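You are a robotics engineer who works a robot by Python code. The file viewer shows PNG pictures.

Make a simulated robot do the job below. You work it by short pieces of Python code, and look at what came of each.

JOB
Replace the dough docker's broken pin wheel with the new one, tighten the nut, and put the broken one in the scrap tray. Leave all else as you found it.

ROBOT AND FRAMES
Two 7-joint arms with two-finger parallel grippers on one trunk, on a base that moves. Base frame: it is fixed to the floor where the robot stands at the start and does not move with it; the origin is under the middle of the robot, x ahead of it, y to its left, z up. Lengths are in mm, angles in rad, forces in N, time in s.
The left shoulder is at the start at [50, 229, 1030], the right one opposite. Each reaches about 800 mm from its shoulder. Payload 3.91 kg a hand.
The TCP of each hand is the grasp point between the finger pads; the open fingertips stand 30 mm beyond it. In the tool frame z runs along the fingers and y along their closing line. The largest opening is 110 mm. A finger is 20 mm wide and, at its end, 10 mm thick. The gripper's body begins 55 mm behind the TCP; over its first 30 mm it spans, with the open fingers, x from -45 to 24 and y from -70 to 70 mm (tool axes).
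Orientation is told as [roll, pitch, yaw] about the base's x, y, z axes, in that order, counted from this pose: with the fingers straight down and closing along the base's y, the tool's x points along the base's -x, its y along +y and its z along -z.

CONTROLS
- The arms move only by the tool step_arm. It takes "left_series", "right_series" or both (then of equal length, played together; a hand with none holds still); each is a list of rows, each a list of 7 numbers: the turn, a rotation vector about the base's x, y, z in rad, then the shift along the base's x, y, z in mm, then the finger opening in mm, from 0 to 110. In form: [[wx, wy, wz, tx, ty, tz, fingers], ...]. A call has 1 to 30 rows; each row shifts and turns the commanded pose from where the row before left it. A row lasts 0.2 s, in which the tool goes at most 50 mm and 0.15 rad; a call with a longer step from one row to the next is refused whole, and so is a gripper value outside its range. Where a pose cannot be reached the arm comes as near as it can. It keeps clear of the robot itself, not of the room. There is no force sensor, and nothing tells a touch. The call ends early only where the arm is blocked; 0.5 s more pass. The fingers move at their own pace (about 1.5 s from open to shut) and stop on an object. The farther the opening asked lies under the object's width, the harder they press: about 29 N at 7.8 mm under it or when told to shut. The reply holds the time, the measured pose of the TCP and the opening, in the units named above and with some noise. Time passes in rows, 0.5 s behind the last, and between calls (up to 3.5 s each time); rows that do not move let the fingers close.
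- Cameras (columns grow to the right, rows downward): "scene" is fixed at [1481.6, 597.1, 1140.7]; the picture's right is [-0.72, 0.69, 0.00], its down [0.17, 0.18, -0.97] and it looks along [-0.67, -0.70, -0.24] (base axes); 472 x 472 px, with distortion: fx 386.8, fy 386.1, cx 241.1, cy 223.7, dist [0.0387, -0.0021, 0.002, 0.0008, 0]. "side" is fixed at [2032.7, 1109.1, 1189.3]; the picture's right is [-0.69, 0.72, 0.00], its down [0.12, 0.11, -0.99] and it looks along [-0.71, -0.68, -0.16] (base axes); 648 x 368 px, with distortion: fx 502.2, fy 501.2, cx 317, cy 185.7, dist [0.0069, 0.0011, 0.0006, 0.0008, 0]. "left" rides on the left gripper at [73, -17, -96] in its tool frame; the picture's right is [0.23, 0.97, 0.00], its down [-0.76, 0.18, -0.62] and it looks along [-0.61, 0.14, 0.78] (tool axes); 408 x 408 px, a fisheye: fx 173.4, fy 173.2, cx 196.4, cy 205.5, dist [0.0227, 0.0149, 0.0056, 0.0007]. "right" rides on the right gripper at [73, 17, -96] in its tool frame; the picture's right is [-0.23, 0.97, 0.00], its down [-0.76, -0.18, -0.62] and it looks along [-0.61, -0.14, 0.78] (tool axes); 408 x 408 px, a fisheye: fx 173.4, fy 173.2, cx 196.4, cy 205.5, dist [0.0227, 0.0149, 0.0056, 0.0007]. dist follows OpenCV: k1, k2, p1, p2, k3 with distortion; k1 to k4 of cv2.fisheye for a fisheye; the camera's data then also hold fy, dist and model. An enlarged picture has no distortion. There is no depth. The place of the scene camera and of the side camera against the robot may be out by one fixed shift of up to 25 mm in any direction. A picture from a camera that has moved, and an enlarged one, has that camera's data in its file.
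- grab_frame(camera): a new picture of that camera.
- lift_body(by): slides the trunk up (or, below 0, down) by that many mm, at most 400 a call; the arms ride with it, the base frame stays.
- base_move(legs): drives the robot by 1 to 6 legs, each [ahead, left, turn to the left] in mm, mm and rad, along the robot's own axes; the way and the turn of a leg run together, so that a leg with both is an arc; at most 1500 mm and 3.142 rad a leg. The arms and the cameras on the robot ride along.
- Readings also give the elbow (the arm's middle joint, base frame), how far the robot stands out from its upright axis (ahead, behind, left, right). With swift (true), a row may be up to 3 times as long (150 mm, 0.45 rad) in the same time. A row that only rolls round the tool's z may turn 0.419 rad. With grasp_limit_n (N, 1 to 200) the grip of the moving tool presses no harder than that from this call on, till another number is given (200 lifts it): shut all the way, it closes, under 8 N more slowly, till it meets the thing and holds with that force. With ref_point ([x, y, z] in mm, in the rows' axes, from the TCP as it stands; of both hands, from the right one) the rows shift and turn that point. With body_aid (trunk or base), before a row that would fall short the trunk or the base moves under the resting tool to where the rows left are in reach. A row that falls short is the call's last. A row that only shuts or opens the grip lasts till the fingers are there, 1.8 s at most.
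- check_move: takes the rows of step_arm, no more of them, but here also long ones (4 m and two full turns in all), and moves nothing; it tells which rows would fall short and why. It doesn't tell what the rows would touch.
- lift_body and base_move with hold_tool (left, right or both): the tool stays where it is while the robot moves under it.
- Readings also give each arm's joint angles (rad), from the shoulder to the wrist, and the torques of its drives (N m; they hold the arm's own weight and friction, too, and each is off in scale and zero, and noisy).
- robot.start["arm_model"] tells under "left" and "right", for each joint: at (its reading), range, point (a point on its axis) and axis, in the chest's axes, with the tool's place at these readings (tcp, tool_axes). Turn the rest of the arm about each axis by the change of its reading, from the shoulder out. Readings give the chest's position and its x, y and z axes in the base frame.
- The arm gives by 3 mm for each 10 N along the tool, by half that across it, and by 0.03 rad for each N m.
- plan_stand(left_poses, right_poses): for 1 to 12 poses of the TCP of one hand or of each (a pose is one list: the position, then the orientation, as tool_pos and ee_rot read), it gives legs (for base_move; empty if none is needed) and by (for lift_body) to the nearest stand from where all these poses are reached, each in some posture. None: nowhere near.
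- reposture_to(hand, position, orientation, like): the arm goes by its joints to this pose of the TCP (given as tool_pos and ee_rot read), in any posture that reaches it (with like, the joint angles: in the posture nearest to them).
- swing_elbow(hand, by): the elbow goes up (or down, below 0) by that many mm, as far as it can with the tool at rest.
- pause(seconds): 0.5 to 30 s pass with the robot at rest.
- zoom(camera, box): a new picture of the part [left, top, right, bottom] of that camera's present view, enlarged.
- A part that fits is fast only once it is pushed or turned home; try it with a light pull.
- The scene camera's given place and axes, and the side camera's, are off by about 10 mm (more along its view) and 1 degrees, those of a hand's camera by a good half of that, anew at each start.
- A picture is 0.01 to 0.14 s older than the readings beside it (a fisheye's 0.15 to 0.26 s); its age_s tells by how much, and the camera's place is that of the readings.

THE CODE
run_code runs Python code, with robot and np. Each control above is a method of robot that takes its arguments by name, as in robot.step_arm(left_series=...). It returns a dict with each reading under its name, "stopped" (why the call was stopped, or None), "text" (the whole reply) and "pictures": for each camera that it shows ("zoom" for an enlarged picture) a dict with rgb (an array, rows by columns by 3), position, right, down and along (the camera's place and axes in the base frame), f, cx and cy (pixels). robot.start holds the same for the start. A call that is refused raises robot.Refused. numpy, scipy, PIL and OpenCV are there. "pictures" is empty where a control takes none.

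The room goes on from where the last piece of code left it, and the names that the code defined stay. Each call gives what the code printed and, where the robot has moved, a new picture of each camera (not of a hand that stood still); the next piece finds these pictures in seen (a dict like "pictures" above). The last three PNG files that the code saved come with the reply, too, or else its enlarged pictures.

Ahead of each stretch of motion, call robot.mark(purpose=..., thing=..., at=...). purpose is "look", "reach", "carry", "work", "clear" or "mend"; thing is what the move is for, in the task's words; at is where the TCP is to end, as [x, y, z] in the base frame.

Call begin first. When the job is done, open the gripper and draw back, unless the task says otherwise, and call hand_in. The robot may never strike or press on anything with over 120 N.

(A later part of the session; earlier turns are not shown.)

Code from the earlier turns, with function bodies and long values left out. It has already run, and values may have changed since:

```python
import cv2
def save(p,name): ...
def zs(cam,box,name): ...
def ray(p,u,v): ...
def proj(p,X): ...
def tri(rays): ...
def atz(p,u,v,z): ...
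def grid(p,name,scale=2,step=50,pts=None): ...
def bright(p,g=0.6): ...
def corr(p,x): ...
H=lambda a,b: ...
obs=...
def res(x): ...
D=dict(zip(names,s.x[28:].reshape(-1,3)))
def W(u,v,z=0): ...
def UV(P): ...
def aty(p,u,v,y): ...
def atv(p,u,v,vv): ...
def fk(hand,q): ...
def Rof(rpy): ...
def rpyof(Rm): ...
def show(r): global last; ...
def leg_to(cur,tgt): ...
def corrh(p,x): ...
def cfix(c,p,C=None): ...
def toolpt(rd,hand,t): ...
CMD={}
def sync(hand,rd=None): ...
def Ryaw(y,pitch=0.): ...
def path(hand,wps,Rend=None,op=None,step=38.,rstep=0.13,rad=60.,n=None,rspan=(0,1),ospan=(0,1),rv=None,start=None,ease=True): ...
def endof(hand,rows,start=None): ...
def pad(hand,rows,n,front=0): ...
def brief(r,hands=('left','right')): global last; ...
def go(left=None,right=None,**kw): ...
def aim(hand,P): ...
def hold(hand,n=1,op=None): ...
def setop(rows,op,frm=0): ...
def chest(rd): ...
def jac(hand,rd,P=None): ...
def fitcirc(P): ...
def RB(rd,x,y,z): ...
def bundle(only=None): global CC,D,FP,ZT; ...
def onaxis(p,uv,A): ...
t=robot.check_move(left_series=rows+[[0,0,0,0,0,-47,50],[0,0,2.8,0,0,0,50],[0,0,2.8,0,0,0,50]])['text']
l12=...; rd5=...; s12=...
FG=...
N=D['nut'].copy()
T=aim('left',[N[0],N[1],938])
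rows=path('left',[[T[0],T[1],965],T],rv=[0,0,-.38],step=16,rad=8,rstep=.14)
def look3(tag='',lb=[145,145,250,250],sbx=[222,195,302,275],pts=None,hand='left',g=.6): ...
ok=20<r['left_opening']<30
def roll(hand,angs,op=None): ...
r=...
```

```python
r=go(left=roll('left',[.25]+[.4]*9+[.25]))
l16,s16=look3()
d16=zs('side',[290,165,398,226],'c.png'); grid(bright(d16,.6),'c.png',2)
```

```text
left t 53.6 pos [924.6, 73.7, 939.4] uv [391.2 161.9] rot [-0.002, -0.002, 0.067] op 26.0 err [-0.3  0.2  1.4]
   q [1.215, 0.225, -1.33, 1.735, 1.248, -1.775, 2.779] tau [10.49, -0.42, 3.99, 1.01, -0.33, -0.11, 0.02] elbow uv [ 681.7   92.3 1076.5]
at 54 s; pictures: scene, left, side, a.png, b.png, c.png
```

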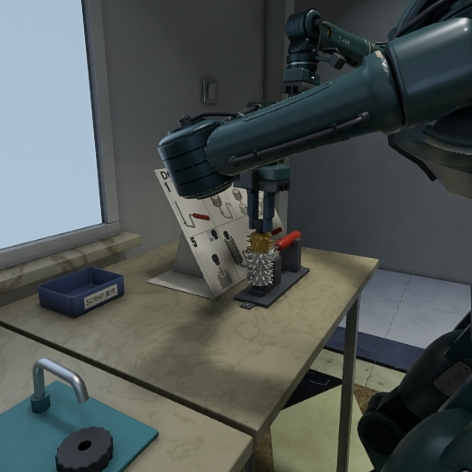

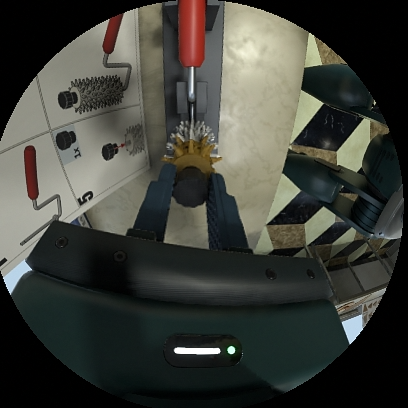

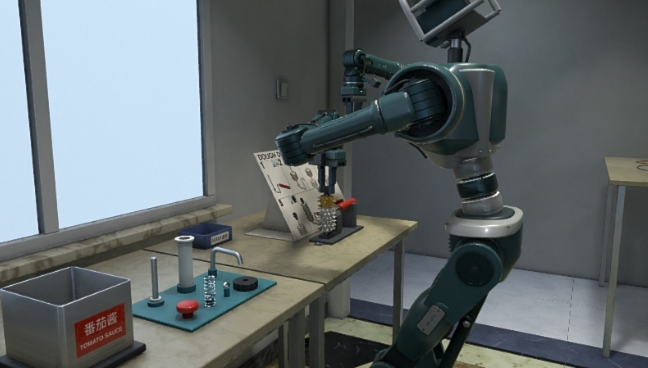

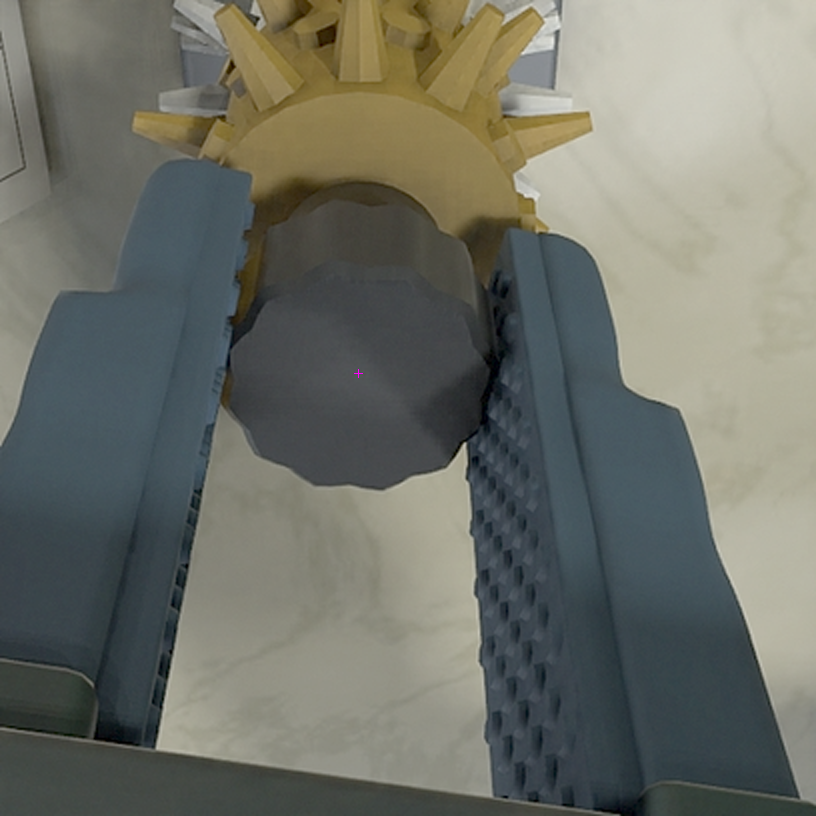

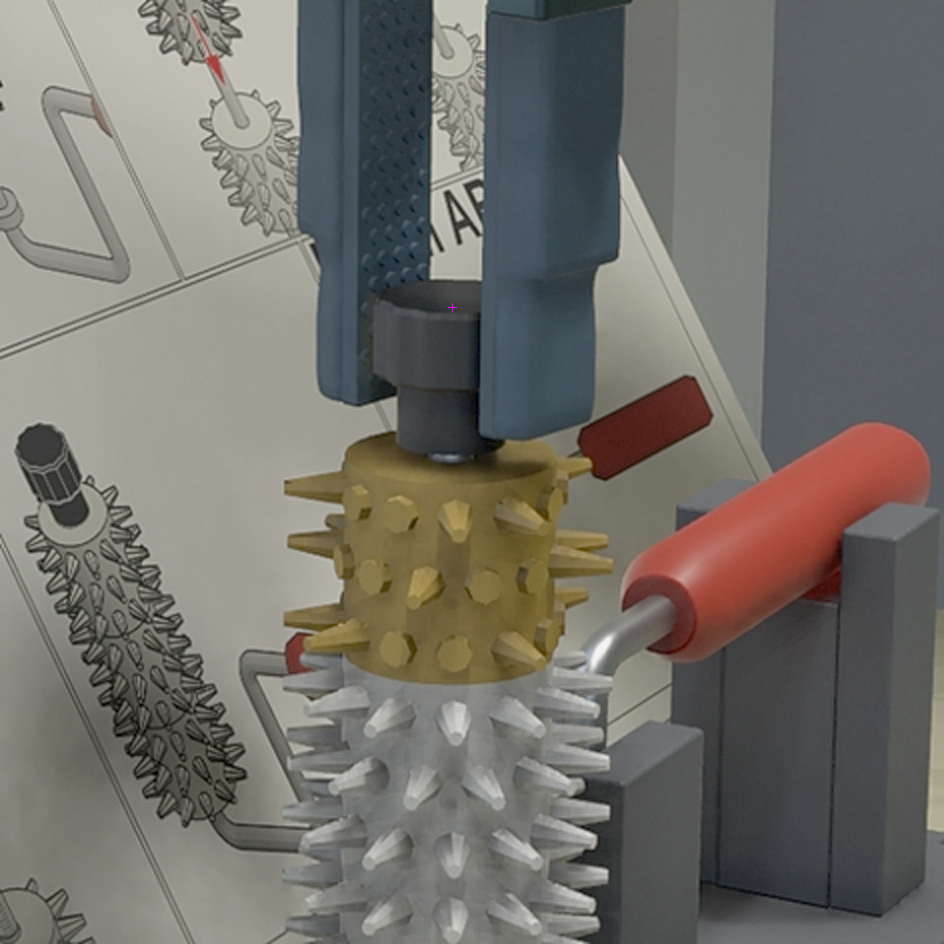

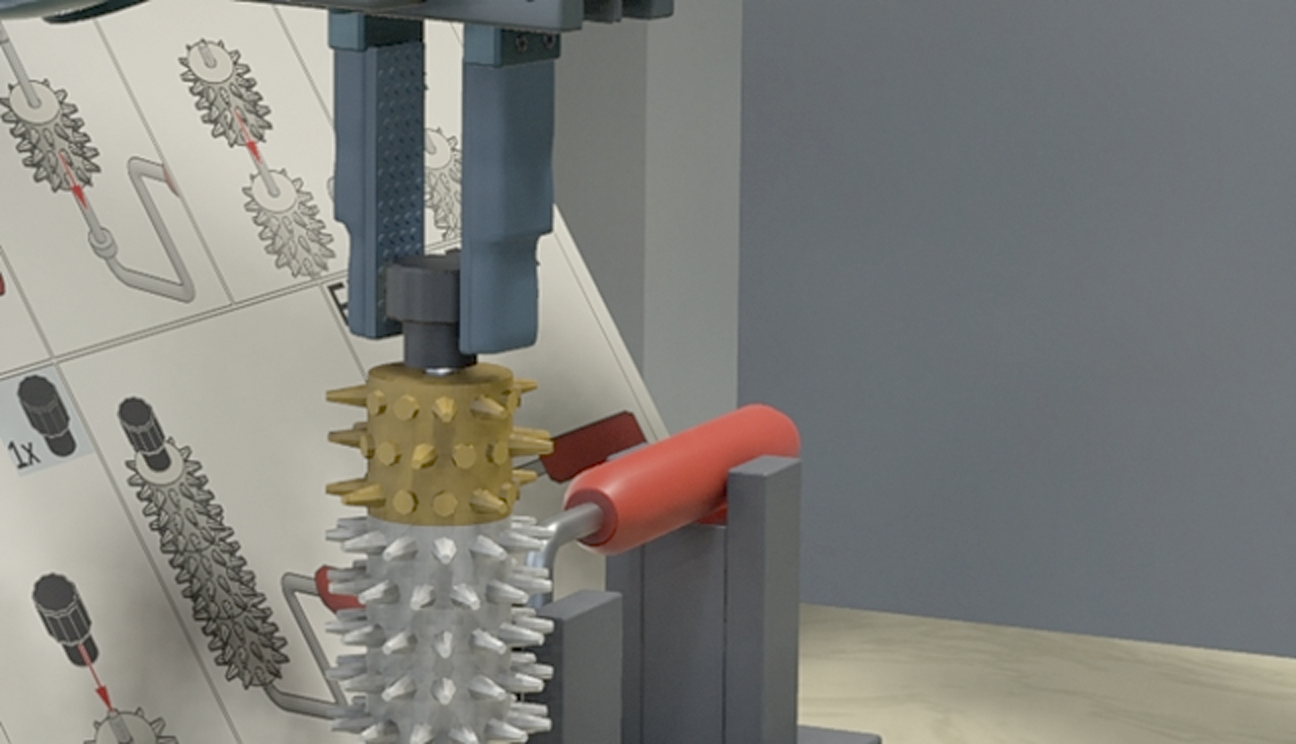

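```python
def stroke_angs(tot,mx=.41):
    s=np.sign(tot); a=abs(tot); n=int(np.ceil((a-.14-.25)/mx)); return [s*.14]+[s*(a-.14-.25)/n]*n+[s*.25]
def rewind(hand,ang,dxyz,op=38):
    rows=hold(hand,1,op)+roll(hand,stroke_angs(ang),op); rows[1][3:6]=[float(x) for x in dxyz]; return go(**{hand:rows})
def turn(hand,ang,dz=0.,close=True,**kw):
    rows=roll(hand,stroke_angs(ang),0); rows[0][5]=float(dz)
    return go(**{hand:(hold(hand,1,0) if close else [])+rows},**kw)
TOT=5.67
r=rewind('left',-5.6,[.3,-.5,1.5])
l17,s17=look3(); grid(bright(s17,.6),'c.png',2)
if not r['stopped'] and np.linalg.norm(np.array(r['left_tool_pos'])[:2]-N[:2])<3:
    r=turn('left',5.6,dz=.6); TOT+=5.6
    l18,s18=look3()
```

```text
left t 57.5 pos [925.4, 71.7, 938.8] uv [391.4 164. ] rot [-0.003, -0.004, 0.742] op 37.9 err [ 0.2 -1.3 -0.7]
   q [1.473, 0.25, -1.623, 1.731, 1.463, -1.515, -2.775] tau [12.05, 0.37, 6.42, 0.81, 0.0, 0.02, -0.06] elbow uv [ 683.4  108.7 1147. ]
left t 61.3 pos [926.0, 74.5, 939.5] uv [392.8 161.5] rot [-0.002, -0.002, 0.064] op 26.1 err [ 0.8  1.5 -0.6]
   q [1.222, 0.23, -1.335, 1.737, 1.251, -1.77, 2.777] tau [10.68, -1.25, 5.24, 1.44, -0.12, 0.14, -0.04] elbow uv [ 681.9   98.2 1078.6]
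at 61 s; pictures: scene, side, c.png, a.png, b.png
```

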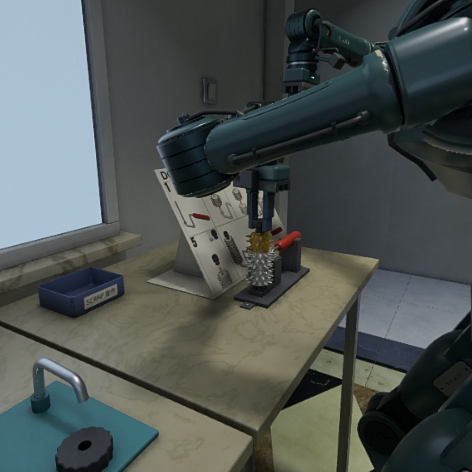

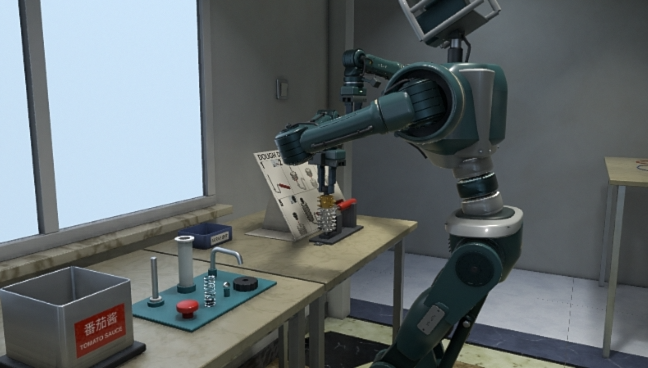

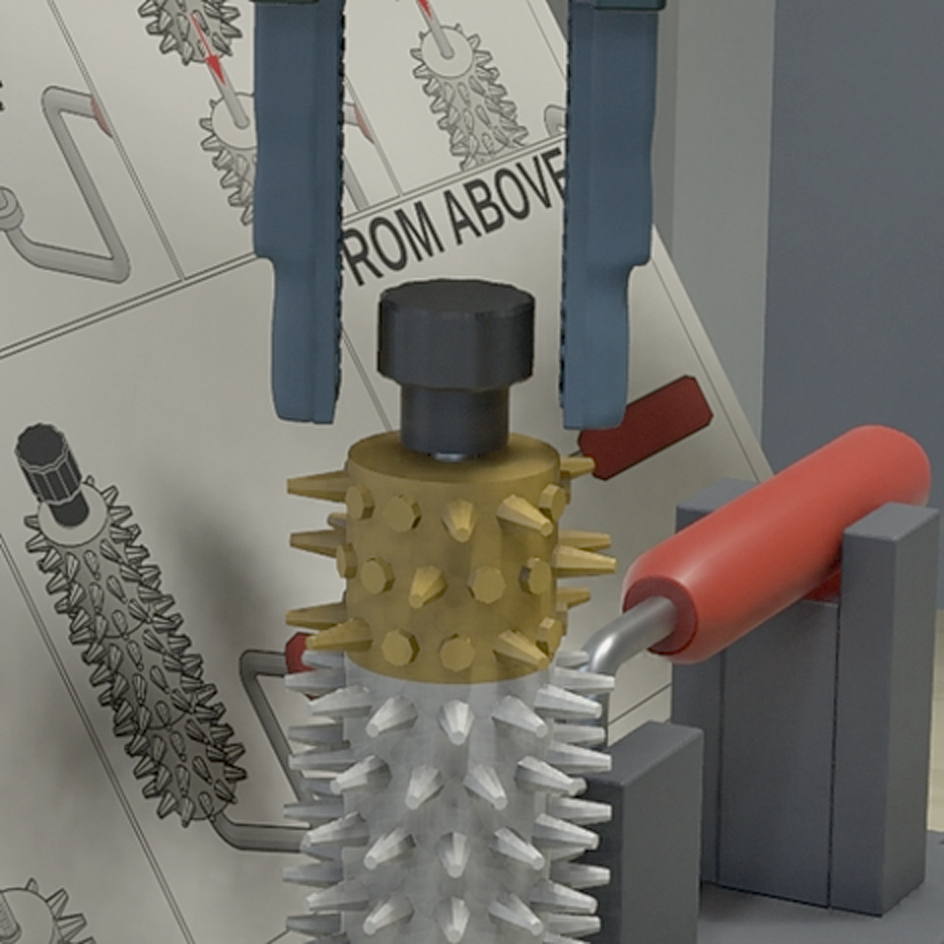

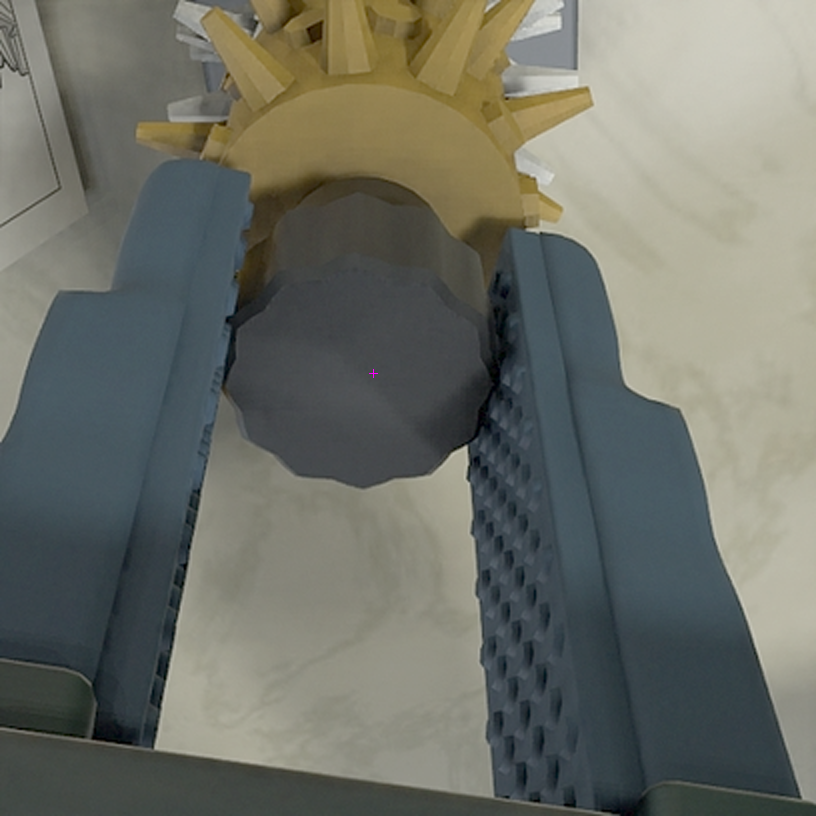

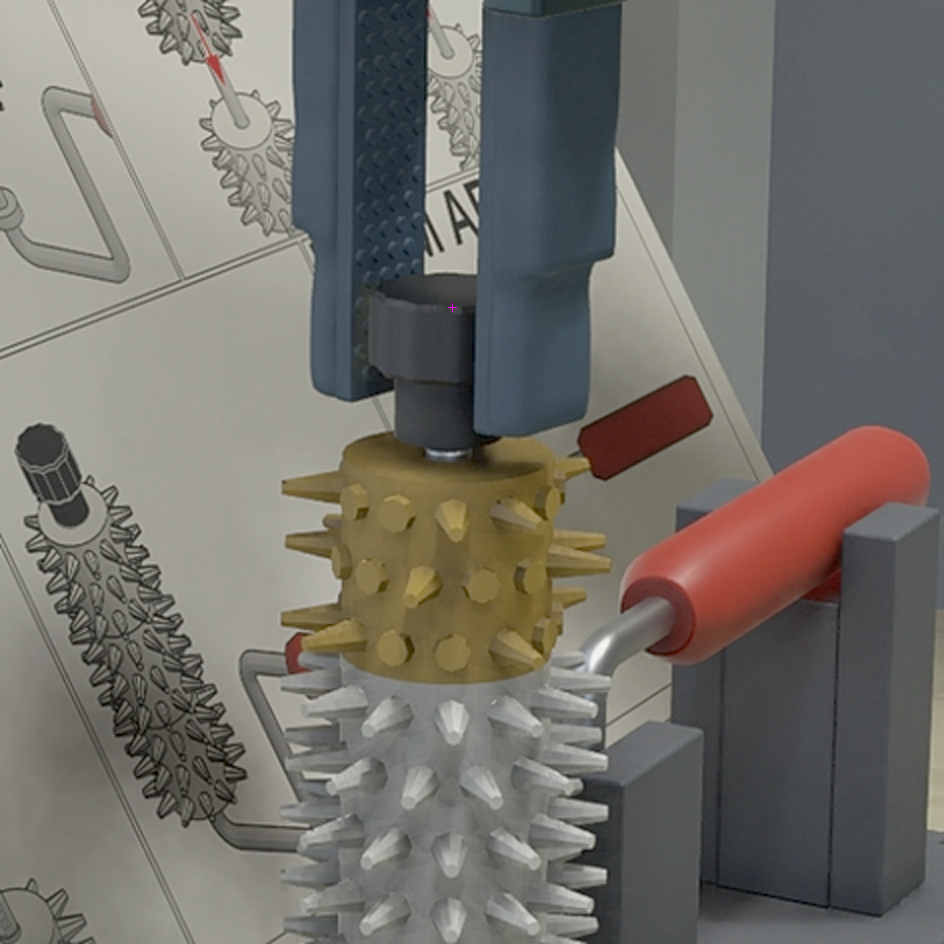

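```python
r=rewind('left',-5.6,[0,0,.8])
l19,s19=look3(); grid(bright(s19,.6),'c.png',2)
if not r['stopped'] and np.linalg.norm(np.array(r['left_tool_pos'])[:2]-N[:2])<3:
    r=turn('left',5.6,dz=.6); TOT+=5.6
    l20,s20=look3()
```

```text
left t 65.2 pos [924.1, 71.3, 940.9] uv [390.1 164. ] rot [-0.001, -0.003, 0.741] op 38.2 err [-1.1 -1.7  0. ]
   q [1.48, 0.248, -1.627, 1.73, 1.471, -1.511, -2.777] tau [12.55, -0.24, 6.08, 0.51, -0.16, 0.01, -0.05] elbow uv [ 686.1  112.8 1152.3]
left t 69.3 pos [925.3, 72.2, 941.4] uv [391.5 163.5] rot [0.004, -0.001, 0.064] op 25.8 err [ 0.1 -0.8 -0.1]
   q [1.237, 0.23, -1.351, 1.728, 1.269, -1.754, 2.775] tau [12.0, -0.41, 6.62, 1.92, -0.14, 0.04, -0.05] elbow uv [ 680.6   97.7 1082.5]
at 69 s; pictures: scene, side, c.png, a.png, b.png
```

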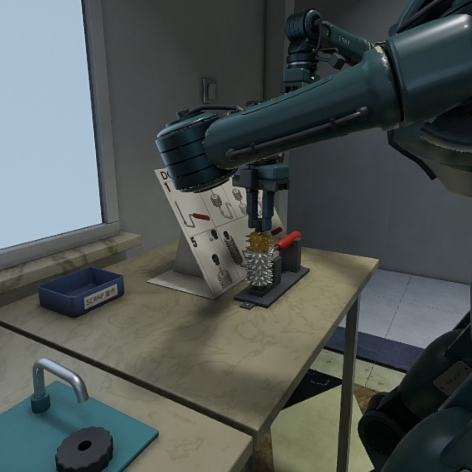

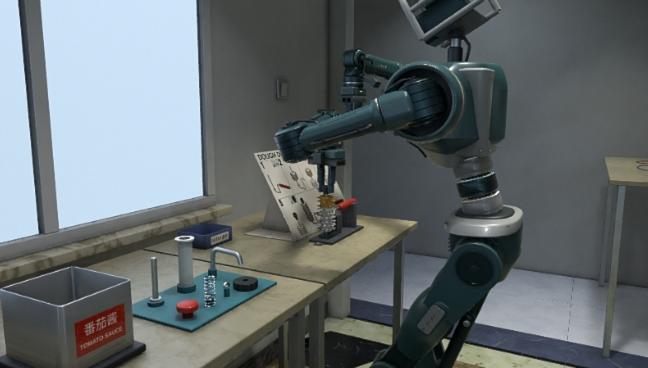

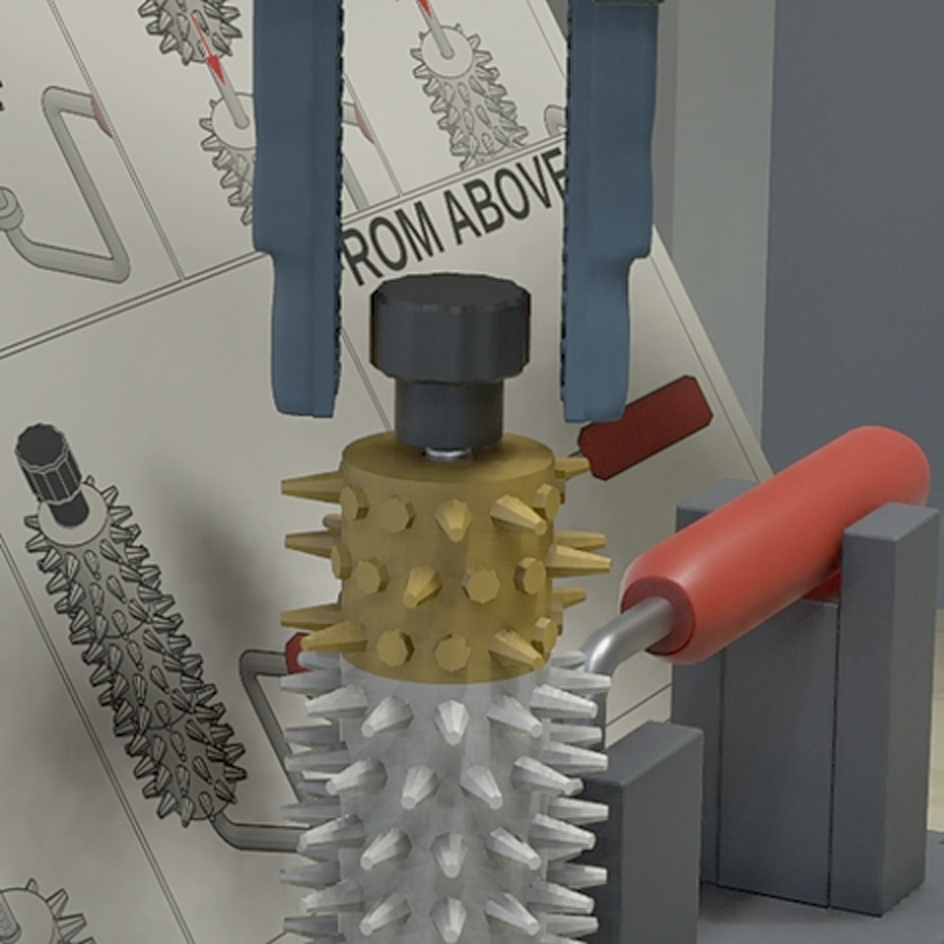

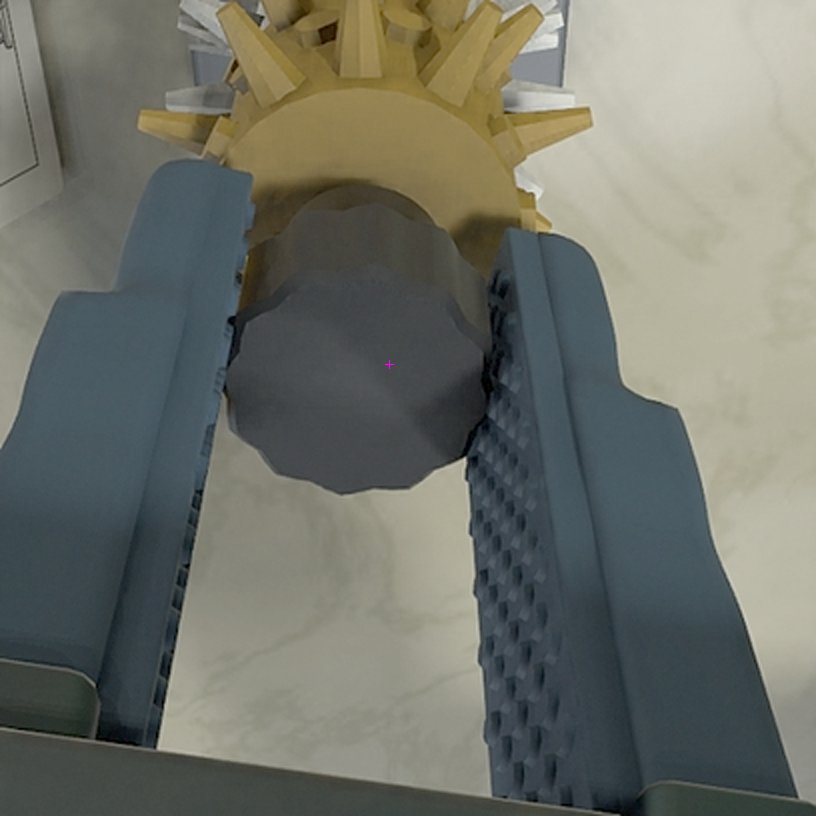

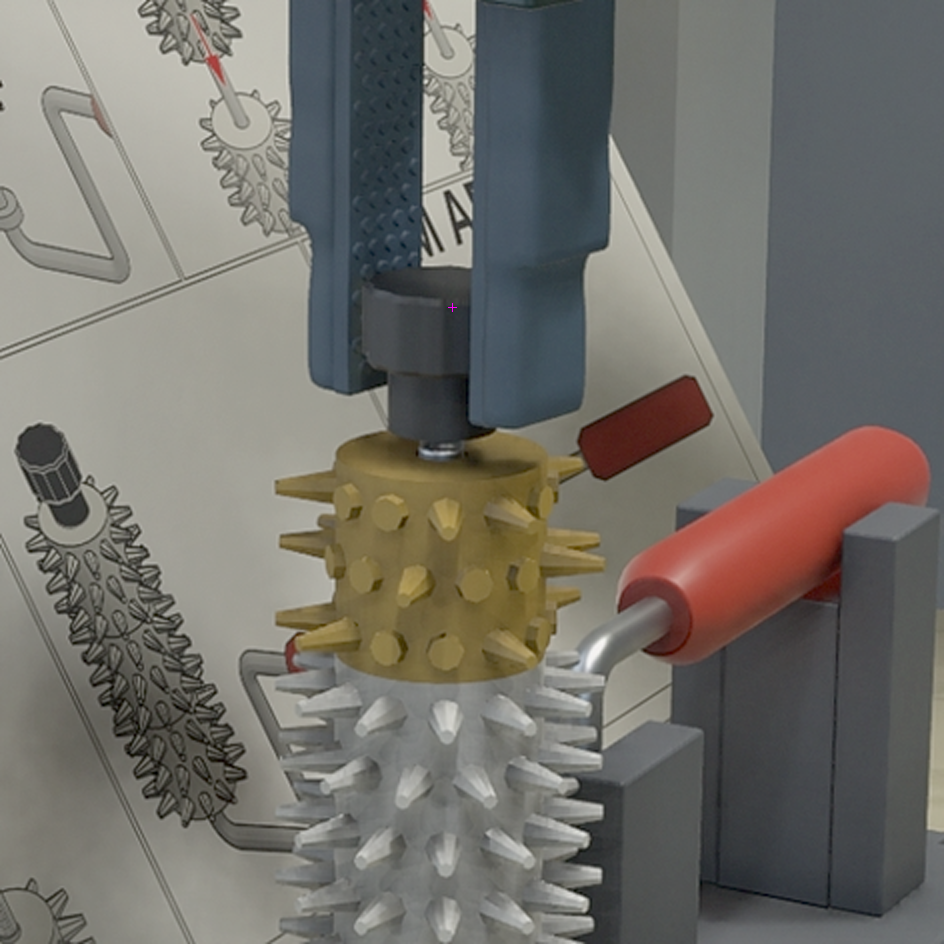

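```python
r=go(left=[[0,0,0,0,0,1.5,0.],[0,0,0,0,0,1.5,0.]])
l21,s21=look3()
```

```text
left t 70.1 pos [925.4, 72.6, 943.8] uv [391.7 163.1] rot [0.002, -0.007, 0.06] op 25.8 err [ 0.2 -0.4 -0.7]
   q [1.243, 0.229, -1.351, 1.731, 1.272, -1.763, 2.777] tau [12.62, -0.51, 7.12, 2.07, -0.15, 0.28, -0.01] elbow uv [ 679.    99.9 1082.4]
at 70 s; pictures: scene, side, a.png, b.png
```

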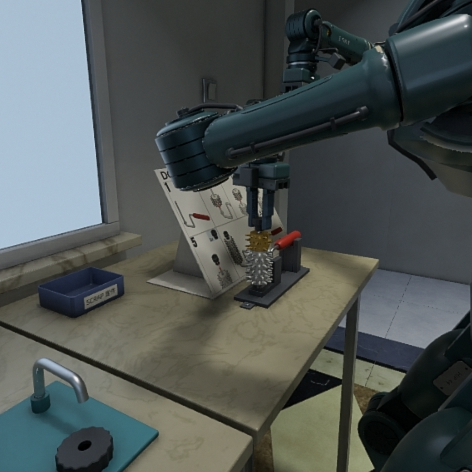

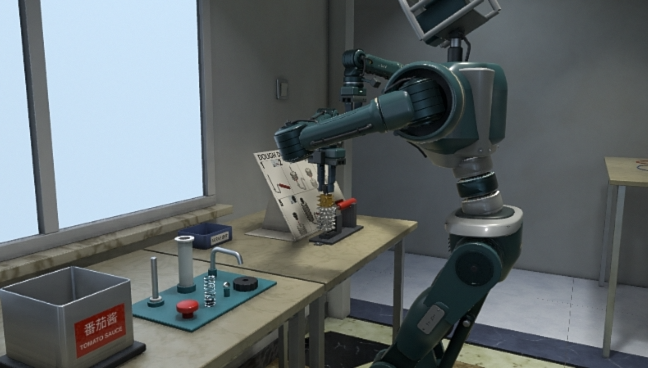

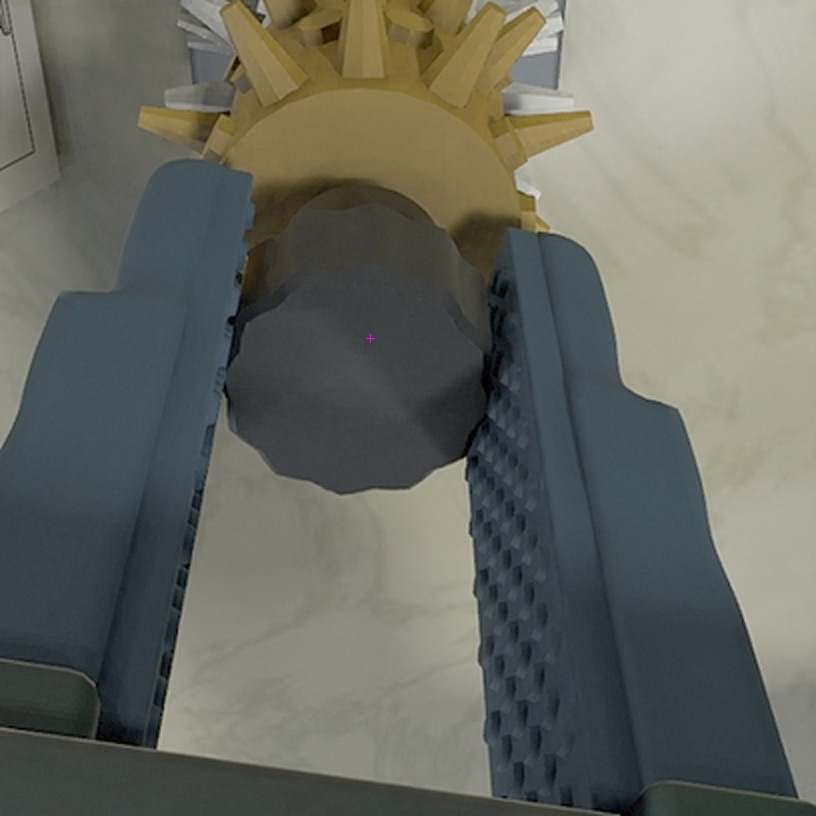

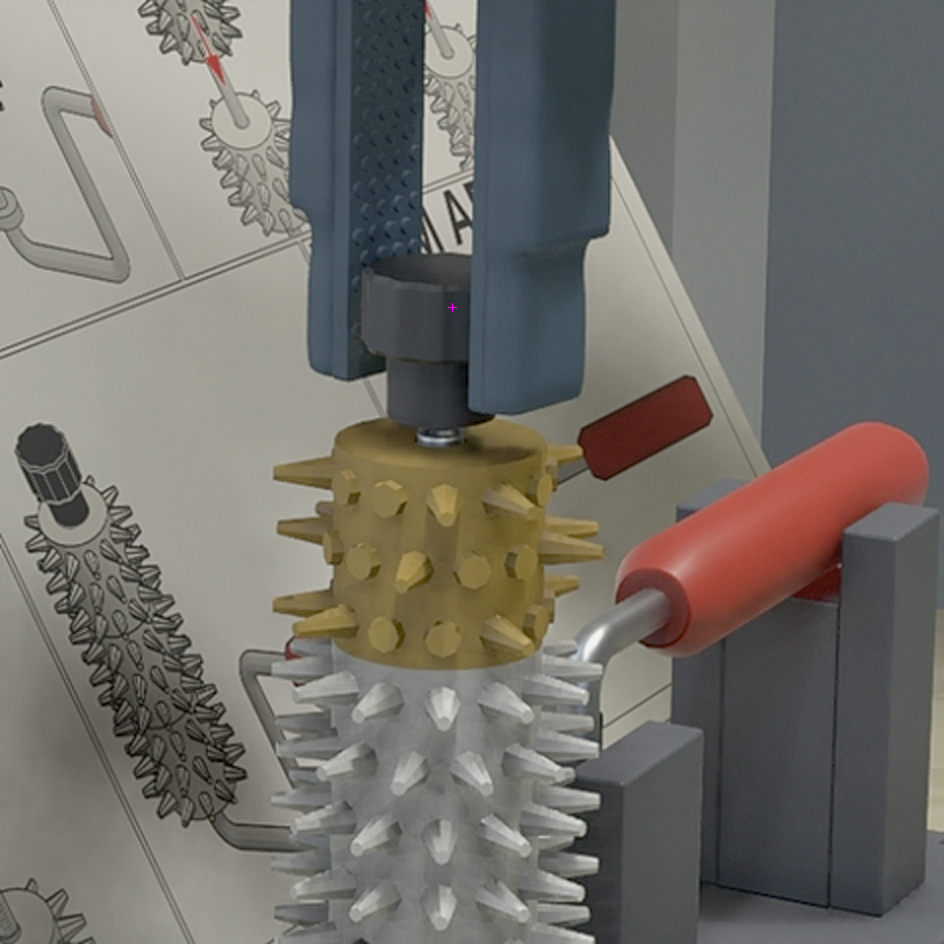

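```python
def gap(p):
    im=cv2.resize(p['rgb'],None,fx=4,fy=4,interpolation=cv2.INTER_CUBIC).astype(float)
    yel=im[...,0]-im[...,2]
    # wheel's bottom edge and centre
    band=yel[1130:1180].mean(0)
    col=yel[1280:1420,860:940].mean(1); th=(col[:10].mean()+col[-10:].mean())/2
    yb=1280+np.where(col>th)[0].max()
    row=yel[yb-430:yb-415].mean(0); xs=np.where(row>row[800:1000].mean()*.5)[0]; xs=xs[(xs>640)&(xs<1135)]; xc=(xs.min()+xs.max())/2
    c=int(xc); pr=yel[740:960,c-84:c-66].mean(1); lo,hi=pr[:30].mean(),pr[-30:].mean(); k=np.where(pr<lo+.3*(hi-lo))[0].max()
    return xc/2,yb/2,(740+k)/2,round((yb-740-k)/2/5.55,2)
for nm in('s13','s16','s17','s18','s19','s20','s21'): print(nm,gap(globals()[nm]))
r=go(left=[[0,0,0,0,0,-1.5,0.],[0,0,0,0,0,-1.5,0.]])
r=rewind('left',-5.6,[.2,.3,.8])
l22,s22=look3(); grid(bright(s22,.6),'c.png',2); print(gap(s22))
if not r['stopped'] and np.linalg.norm(np.array(r['left_tool_pos'])[:2]-N[:2])<3:
    r=turn('left',5.6,dz=0); TOT+=5.6
    l23,s23=look3(); print(gap(s23))
```

```text
s13 (np.float64(443.75), np.float64(682.0), np.float64(453.5), np.float64(41.17))
s16 (np.float64(443.75), np.float64(683.5), np.float64(450.5), np.float64(41.98))
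s17 (np.float64(443.75), np.float64(683.0), np.float64(446.0), np.float64(42.7))
s18 (np.float64(443.75), np.float64(683.0), np.float64(444.5), np.float64(42.97))
s19 (np.float64(443.75), np.float64(683.0), np.float64(443.0), np.float64(43.24))
s20 (np.float64(443.75), np.float64(682.5), np.float64(440.5), np.float64(43.6))
s21 (np.float64(443.75), np.float64(668.5), np.float64(426.5), np.float64(43.6))
left t 70.9 pos [925.7, 72.0, 941.8] uv [391.8 163.8] rot [-0.001, 0.001, 0.06] op 25.8 err [ 0.5 -1.   0.3]
   q [1.236, 0.23, -1.351, 1.731, 1.265, -1.752, 2.775] tau [11.79, -0.38, 6.47, 1.95, -0.03, 0.15, -0.08] elbow uv [ 681.4   98.6 1081.2]
left t 74.8 pos [924.2, 72.6, 941.7] uv [390.5 162.8] rot [-0.003, -0.002, 0.741] op 37.7 err [-1.2 -0.7 -0.6]
   q [1.48, 0.251, -1.62, 1.737, 1.471, -1.518, -2.775] tau [11.64, -0.2, 6.19, 0.42, -0.13, 0.09, -0.06] elbow uv [ 688.1  109.2 1151.7]
(np.float64(443.75), np.float64(682.0), np.float64(437.0), np.float64(44.14))
left t 78.9 pos [925.2, 73.7, 944.3] uv [391.8 162. ] rot [0.0, -0.004, 0.064] op 25.8 err [-0.2  0.4  2. ]
   q [1.236, 0.23, -1.344, 1.737, 1.267, -1.765, 2.779] tau [10.4, -0.66, 5.18, 1.39, -0.14, -0.05, 0.02] elbow uv [ 680.8  101.  1081.3]
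(np.float64(443.75), np.float64(683.0), np.float64(428.5), np.float64(45.86))
at 79 s; pictures: scene, side, c.png, a.png, b.png
```

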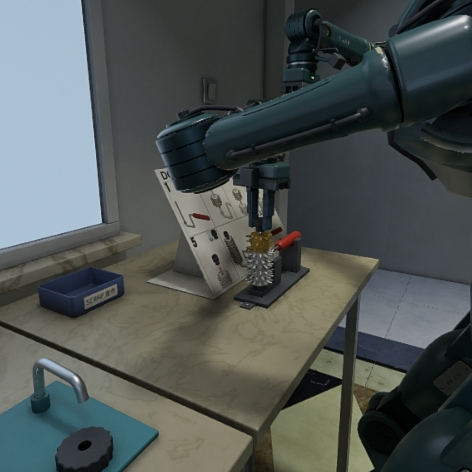

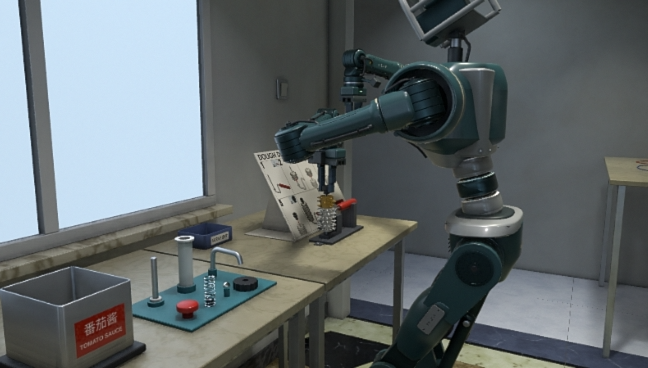

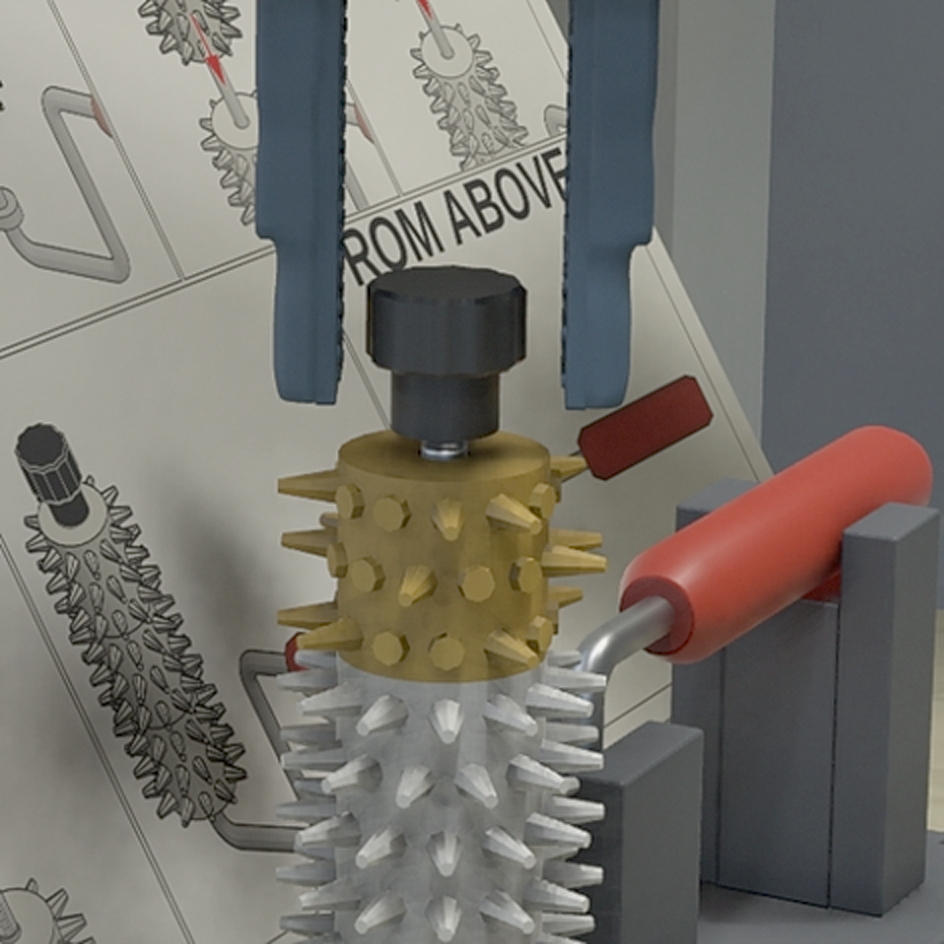

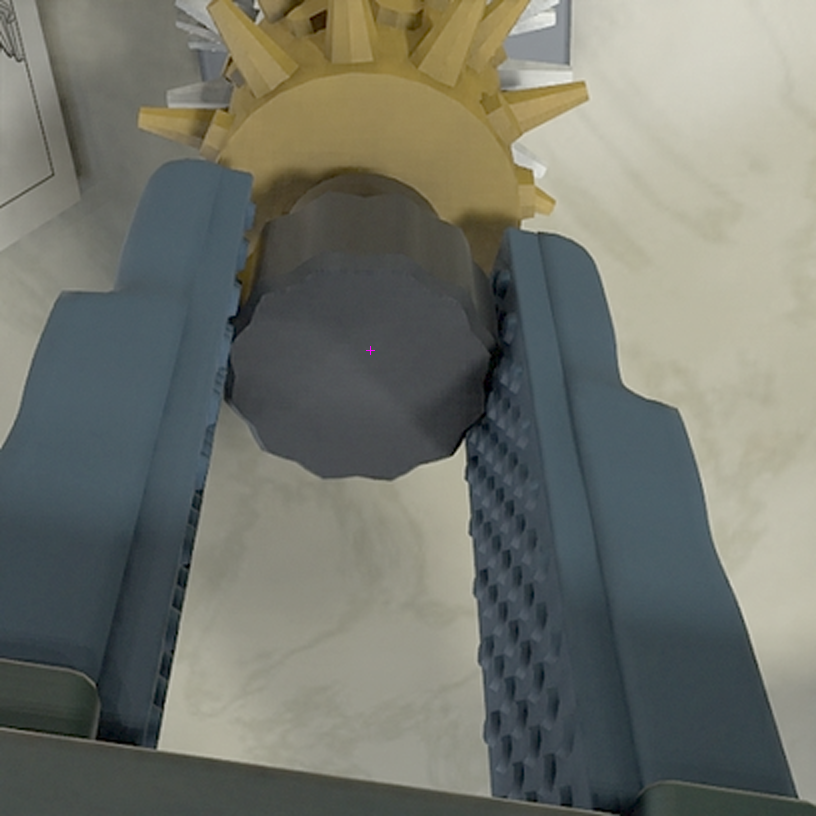

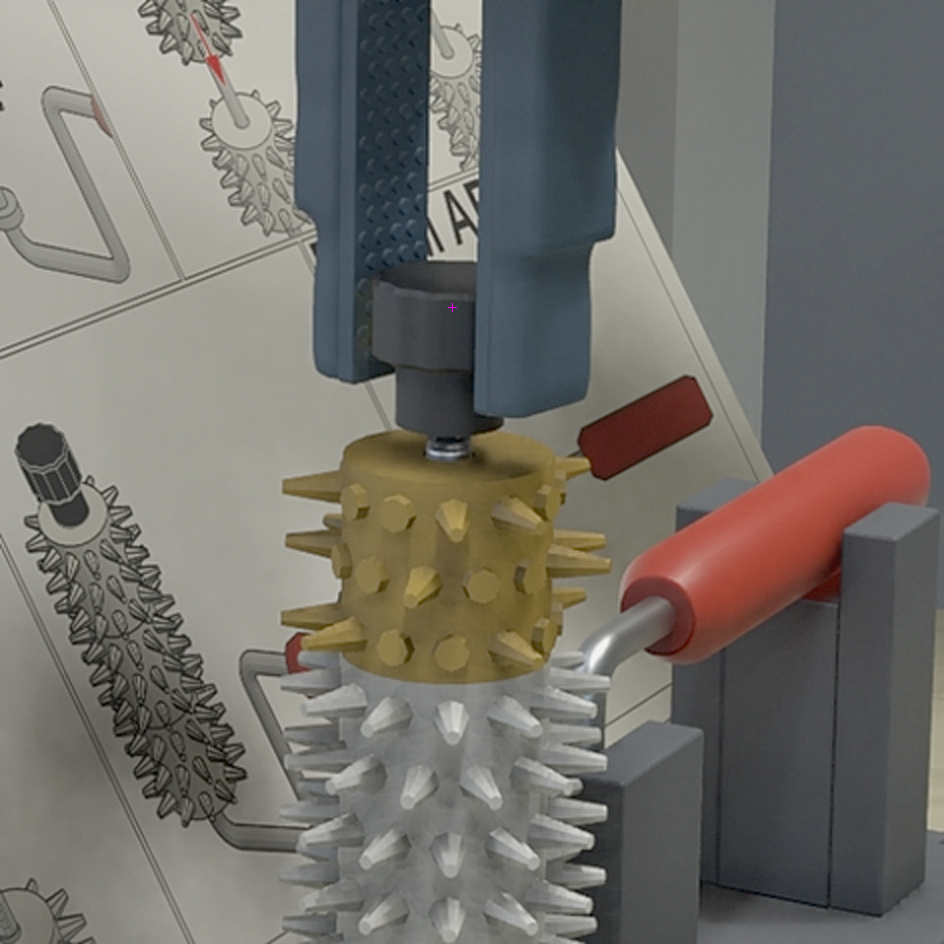

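```python
def tm(ref,p,box,rng=30):
    a=cv2.resize(ref['rgb'],None,fx=8,fy=8,interpolation=cv2.INTER_CUBIC).astype(np.float32); b=cv2.resize(p['rgb'],None,fx=8,fy=8,interpolation=cv2.INTER_CUBIC).astype(np.float32)
    x0,y0,x1,y1=[4*k for k in box]; R_=4*rng
    m=cv2.matchTemplate(b[y0-R_:y1+R_,x0-R_:x1+R_],a[y0:y1,x0:x1],cv2.TM_CCOEFF_NORMED); _,mx,_,l=cv2.minMaxLoc(m); return np.array([l[0]-R_,l[1]-R_])/4,mx
def edge_y(p,x0,x1,y0,y1):
    b=cv2.resize(p['rgb'],None,fx=8,fy=8,interpolation=cv2.INTER_CUBIC).astype(float).sum(2)
    pr=b[int(y0*4):int(y1*4),int(x0*4):int(x1*4)].mean(1); g=np.abs(np.gradient(cv2.GaussianBlur(pr[:,None],(1,9),2).ravel())); return y0+g.argmax()/4
for nm in('s13','s16','s17','s18','s19','s20','s22','s23'):
    p=globals()[nm]; d,q=tm(s18,p,[345,490,550,690],18)
    ytop=edge_y(p,440+d[0],462+d[0],250,296); yw=edge_y(p,365+d[0],380+d[0],425,448); yn=edge_y(p,438+d[0],456+d[0],424,462)
    print(nm,d,round(q,2),ytop,yw,'top-wheel',round((yw-ytop)/5.55,2),round((d[1]+440-ytop)/5.55,2))
zz=zs('scene',[240,215,280,255],'a.png'); grid(bright(zz,.55),'a.png',2)
```

```text
s13 [-0.5 -1. ] 0.82 284.25 433.25 top-wheel 26.85 27.88
s16 [2.5 0.5] 0.98 279.5 434.75 top-wheel 27.97 29.01
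s17 [5. 0.] 0.82 279.0 433.75 top-wheel 27.88 29.01
s18 [0. 0.] 1.0 272.5 434.75 top-wheel 29.23 30.18
s19 [-0.2  0. ] 0.84 272.5 434.75 top-wheel 29.23 30.18
s20 [-6.8 -0.8] 0.97 266.0 434.75 top-wheel 30.41 31.22
s22 [-5. -1.] 0.82 265.5 433.5 top-wheel 30.27 31.26
s23 [0. 0.] 0.98 260.25 434.25 top-wheel 31.35 32.39
at 79 s; pictures: a.png
```

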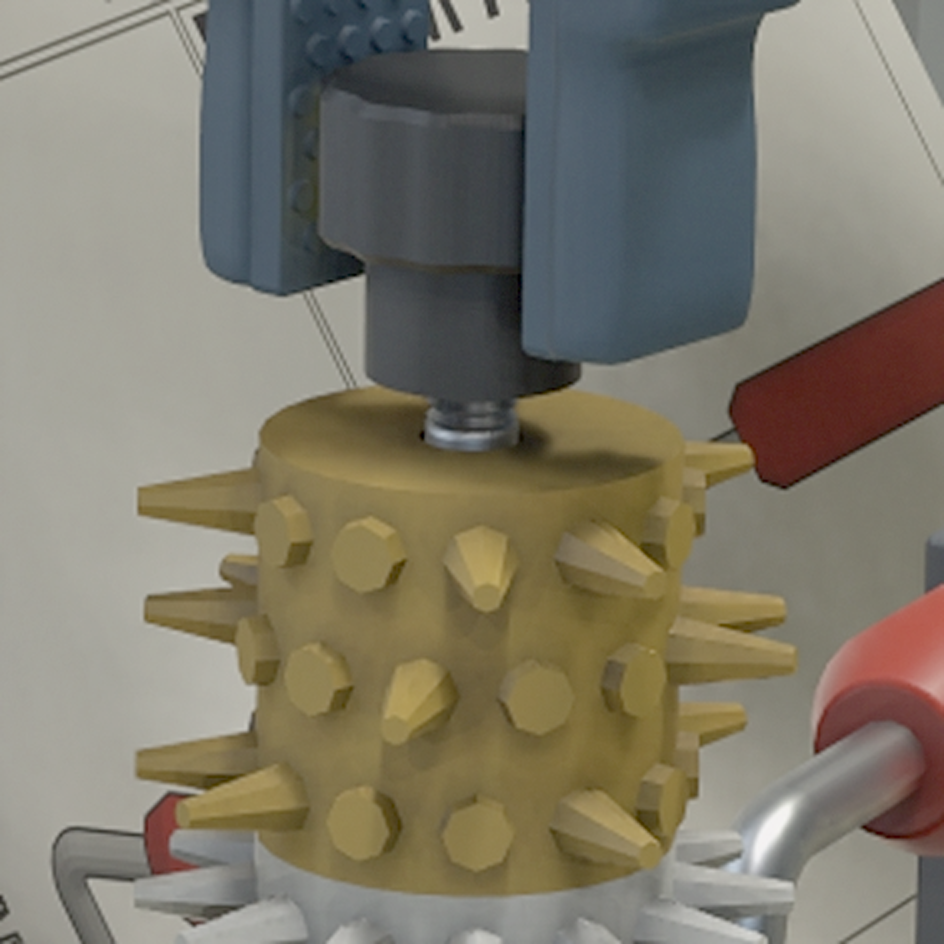

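```python
def nuth(p):
    d,q=tm(s18,p,[345,490,550,690],18)
    b=cv2.resize(p['rgb'],None,fx=8,fy=8,interpolation=cv2.INTER_CUBIC).astype(float).sum(2)
    ytop=edge_y(p,440+d[0],462+d[0],nuth.y-16,nuth.y+8); nuth.y=ytop
    return round((d[1]+440-ytop)/5.55-27.88,2),d,round(q,2)
nuth.y=260; hprev=4.51
def unscrew_once():
    global TOT,hprev,l24,s24
    r=rewind('left',-5.6,[0,0,1.1])
    assert not r['stopped'] and np.linalg.norm(np.array(r['left_tool_pos'])[:2]-N[:2])<3
    r=turn('left',5.6,dz=0); TOT+=5.6
    l24,s24=look3(); h,d,q=nuth(s24); print('turns',round(TOT/2/np.pi,2),'height',h,'rise',round(h-hprev,2),d,q); rise=h-hprev; hprev=h
    return rise
unscrew_once()
```

```text
left t 82.8 pos [925.1, 72.4, 942.9] uv [391.3 163.3] rot [0.0, -0.001, 0.74] op 37.6 err [-0.3 -0.9 -0.5]
   q [1.489, 0.253, -1.628, 1.735, 1.478, -1.508, -2.779] tau [11.55, -0.52, 6.2, 0.28, 0.01, 0.0, 0.03] elbow uv [ 687.9  111.5 1153.8]
left t 86.9 pos [925.0, 72.7, 944.2] uv [391.3 162.9] rot [-0.001, 0.001, 0.064] op 26.3 err [-0.4 -0.6  0.8]
   q [1.248, 0.236, -1.36, 1.738, 1.278, -1.747, 2.786] tau [10.12, -0.83, 5.03, 1.7, -0.05, 0.02, 0.0] elbow uv [ 681.5   98.6 1085.9]
turns 4.47 height 5.14 rise 0.63 [0.2 0.2] 0.98
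at 87 s; pictures: scene, side, a.png, b.png
```

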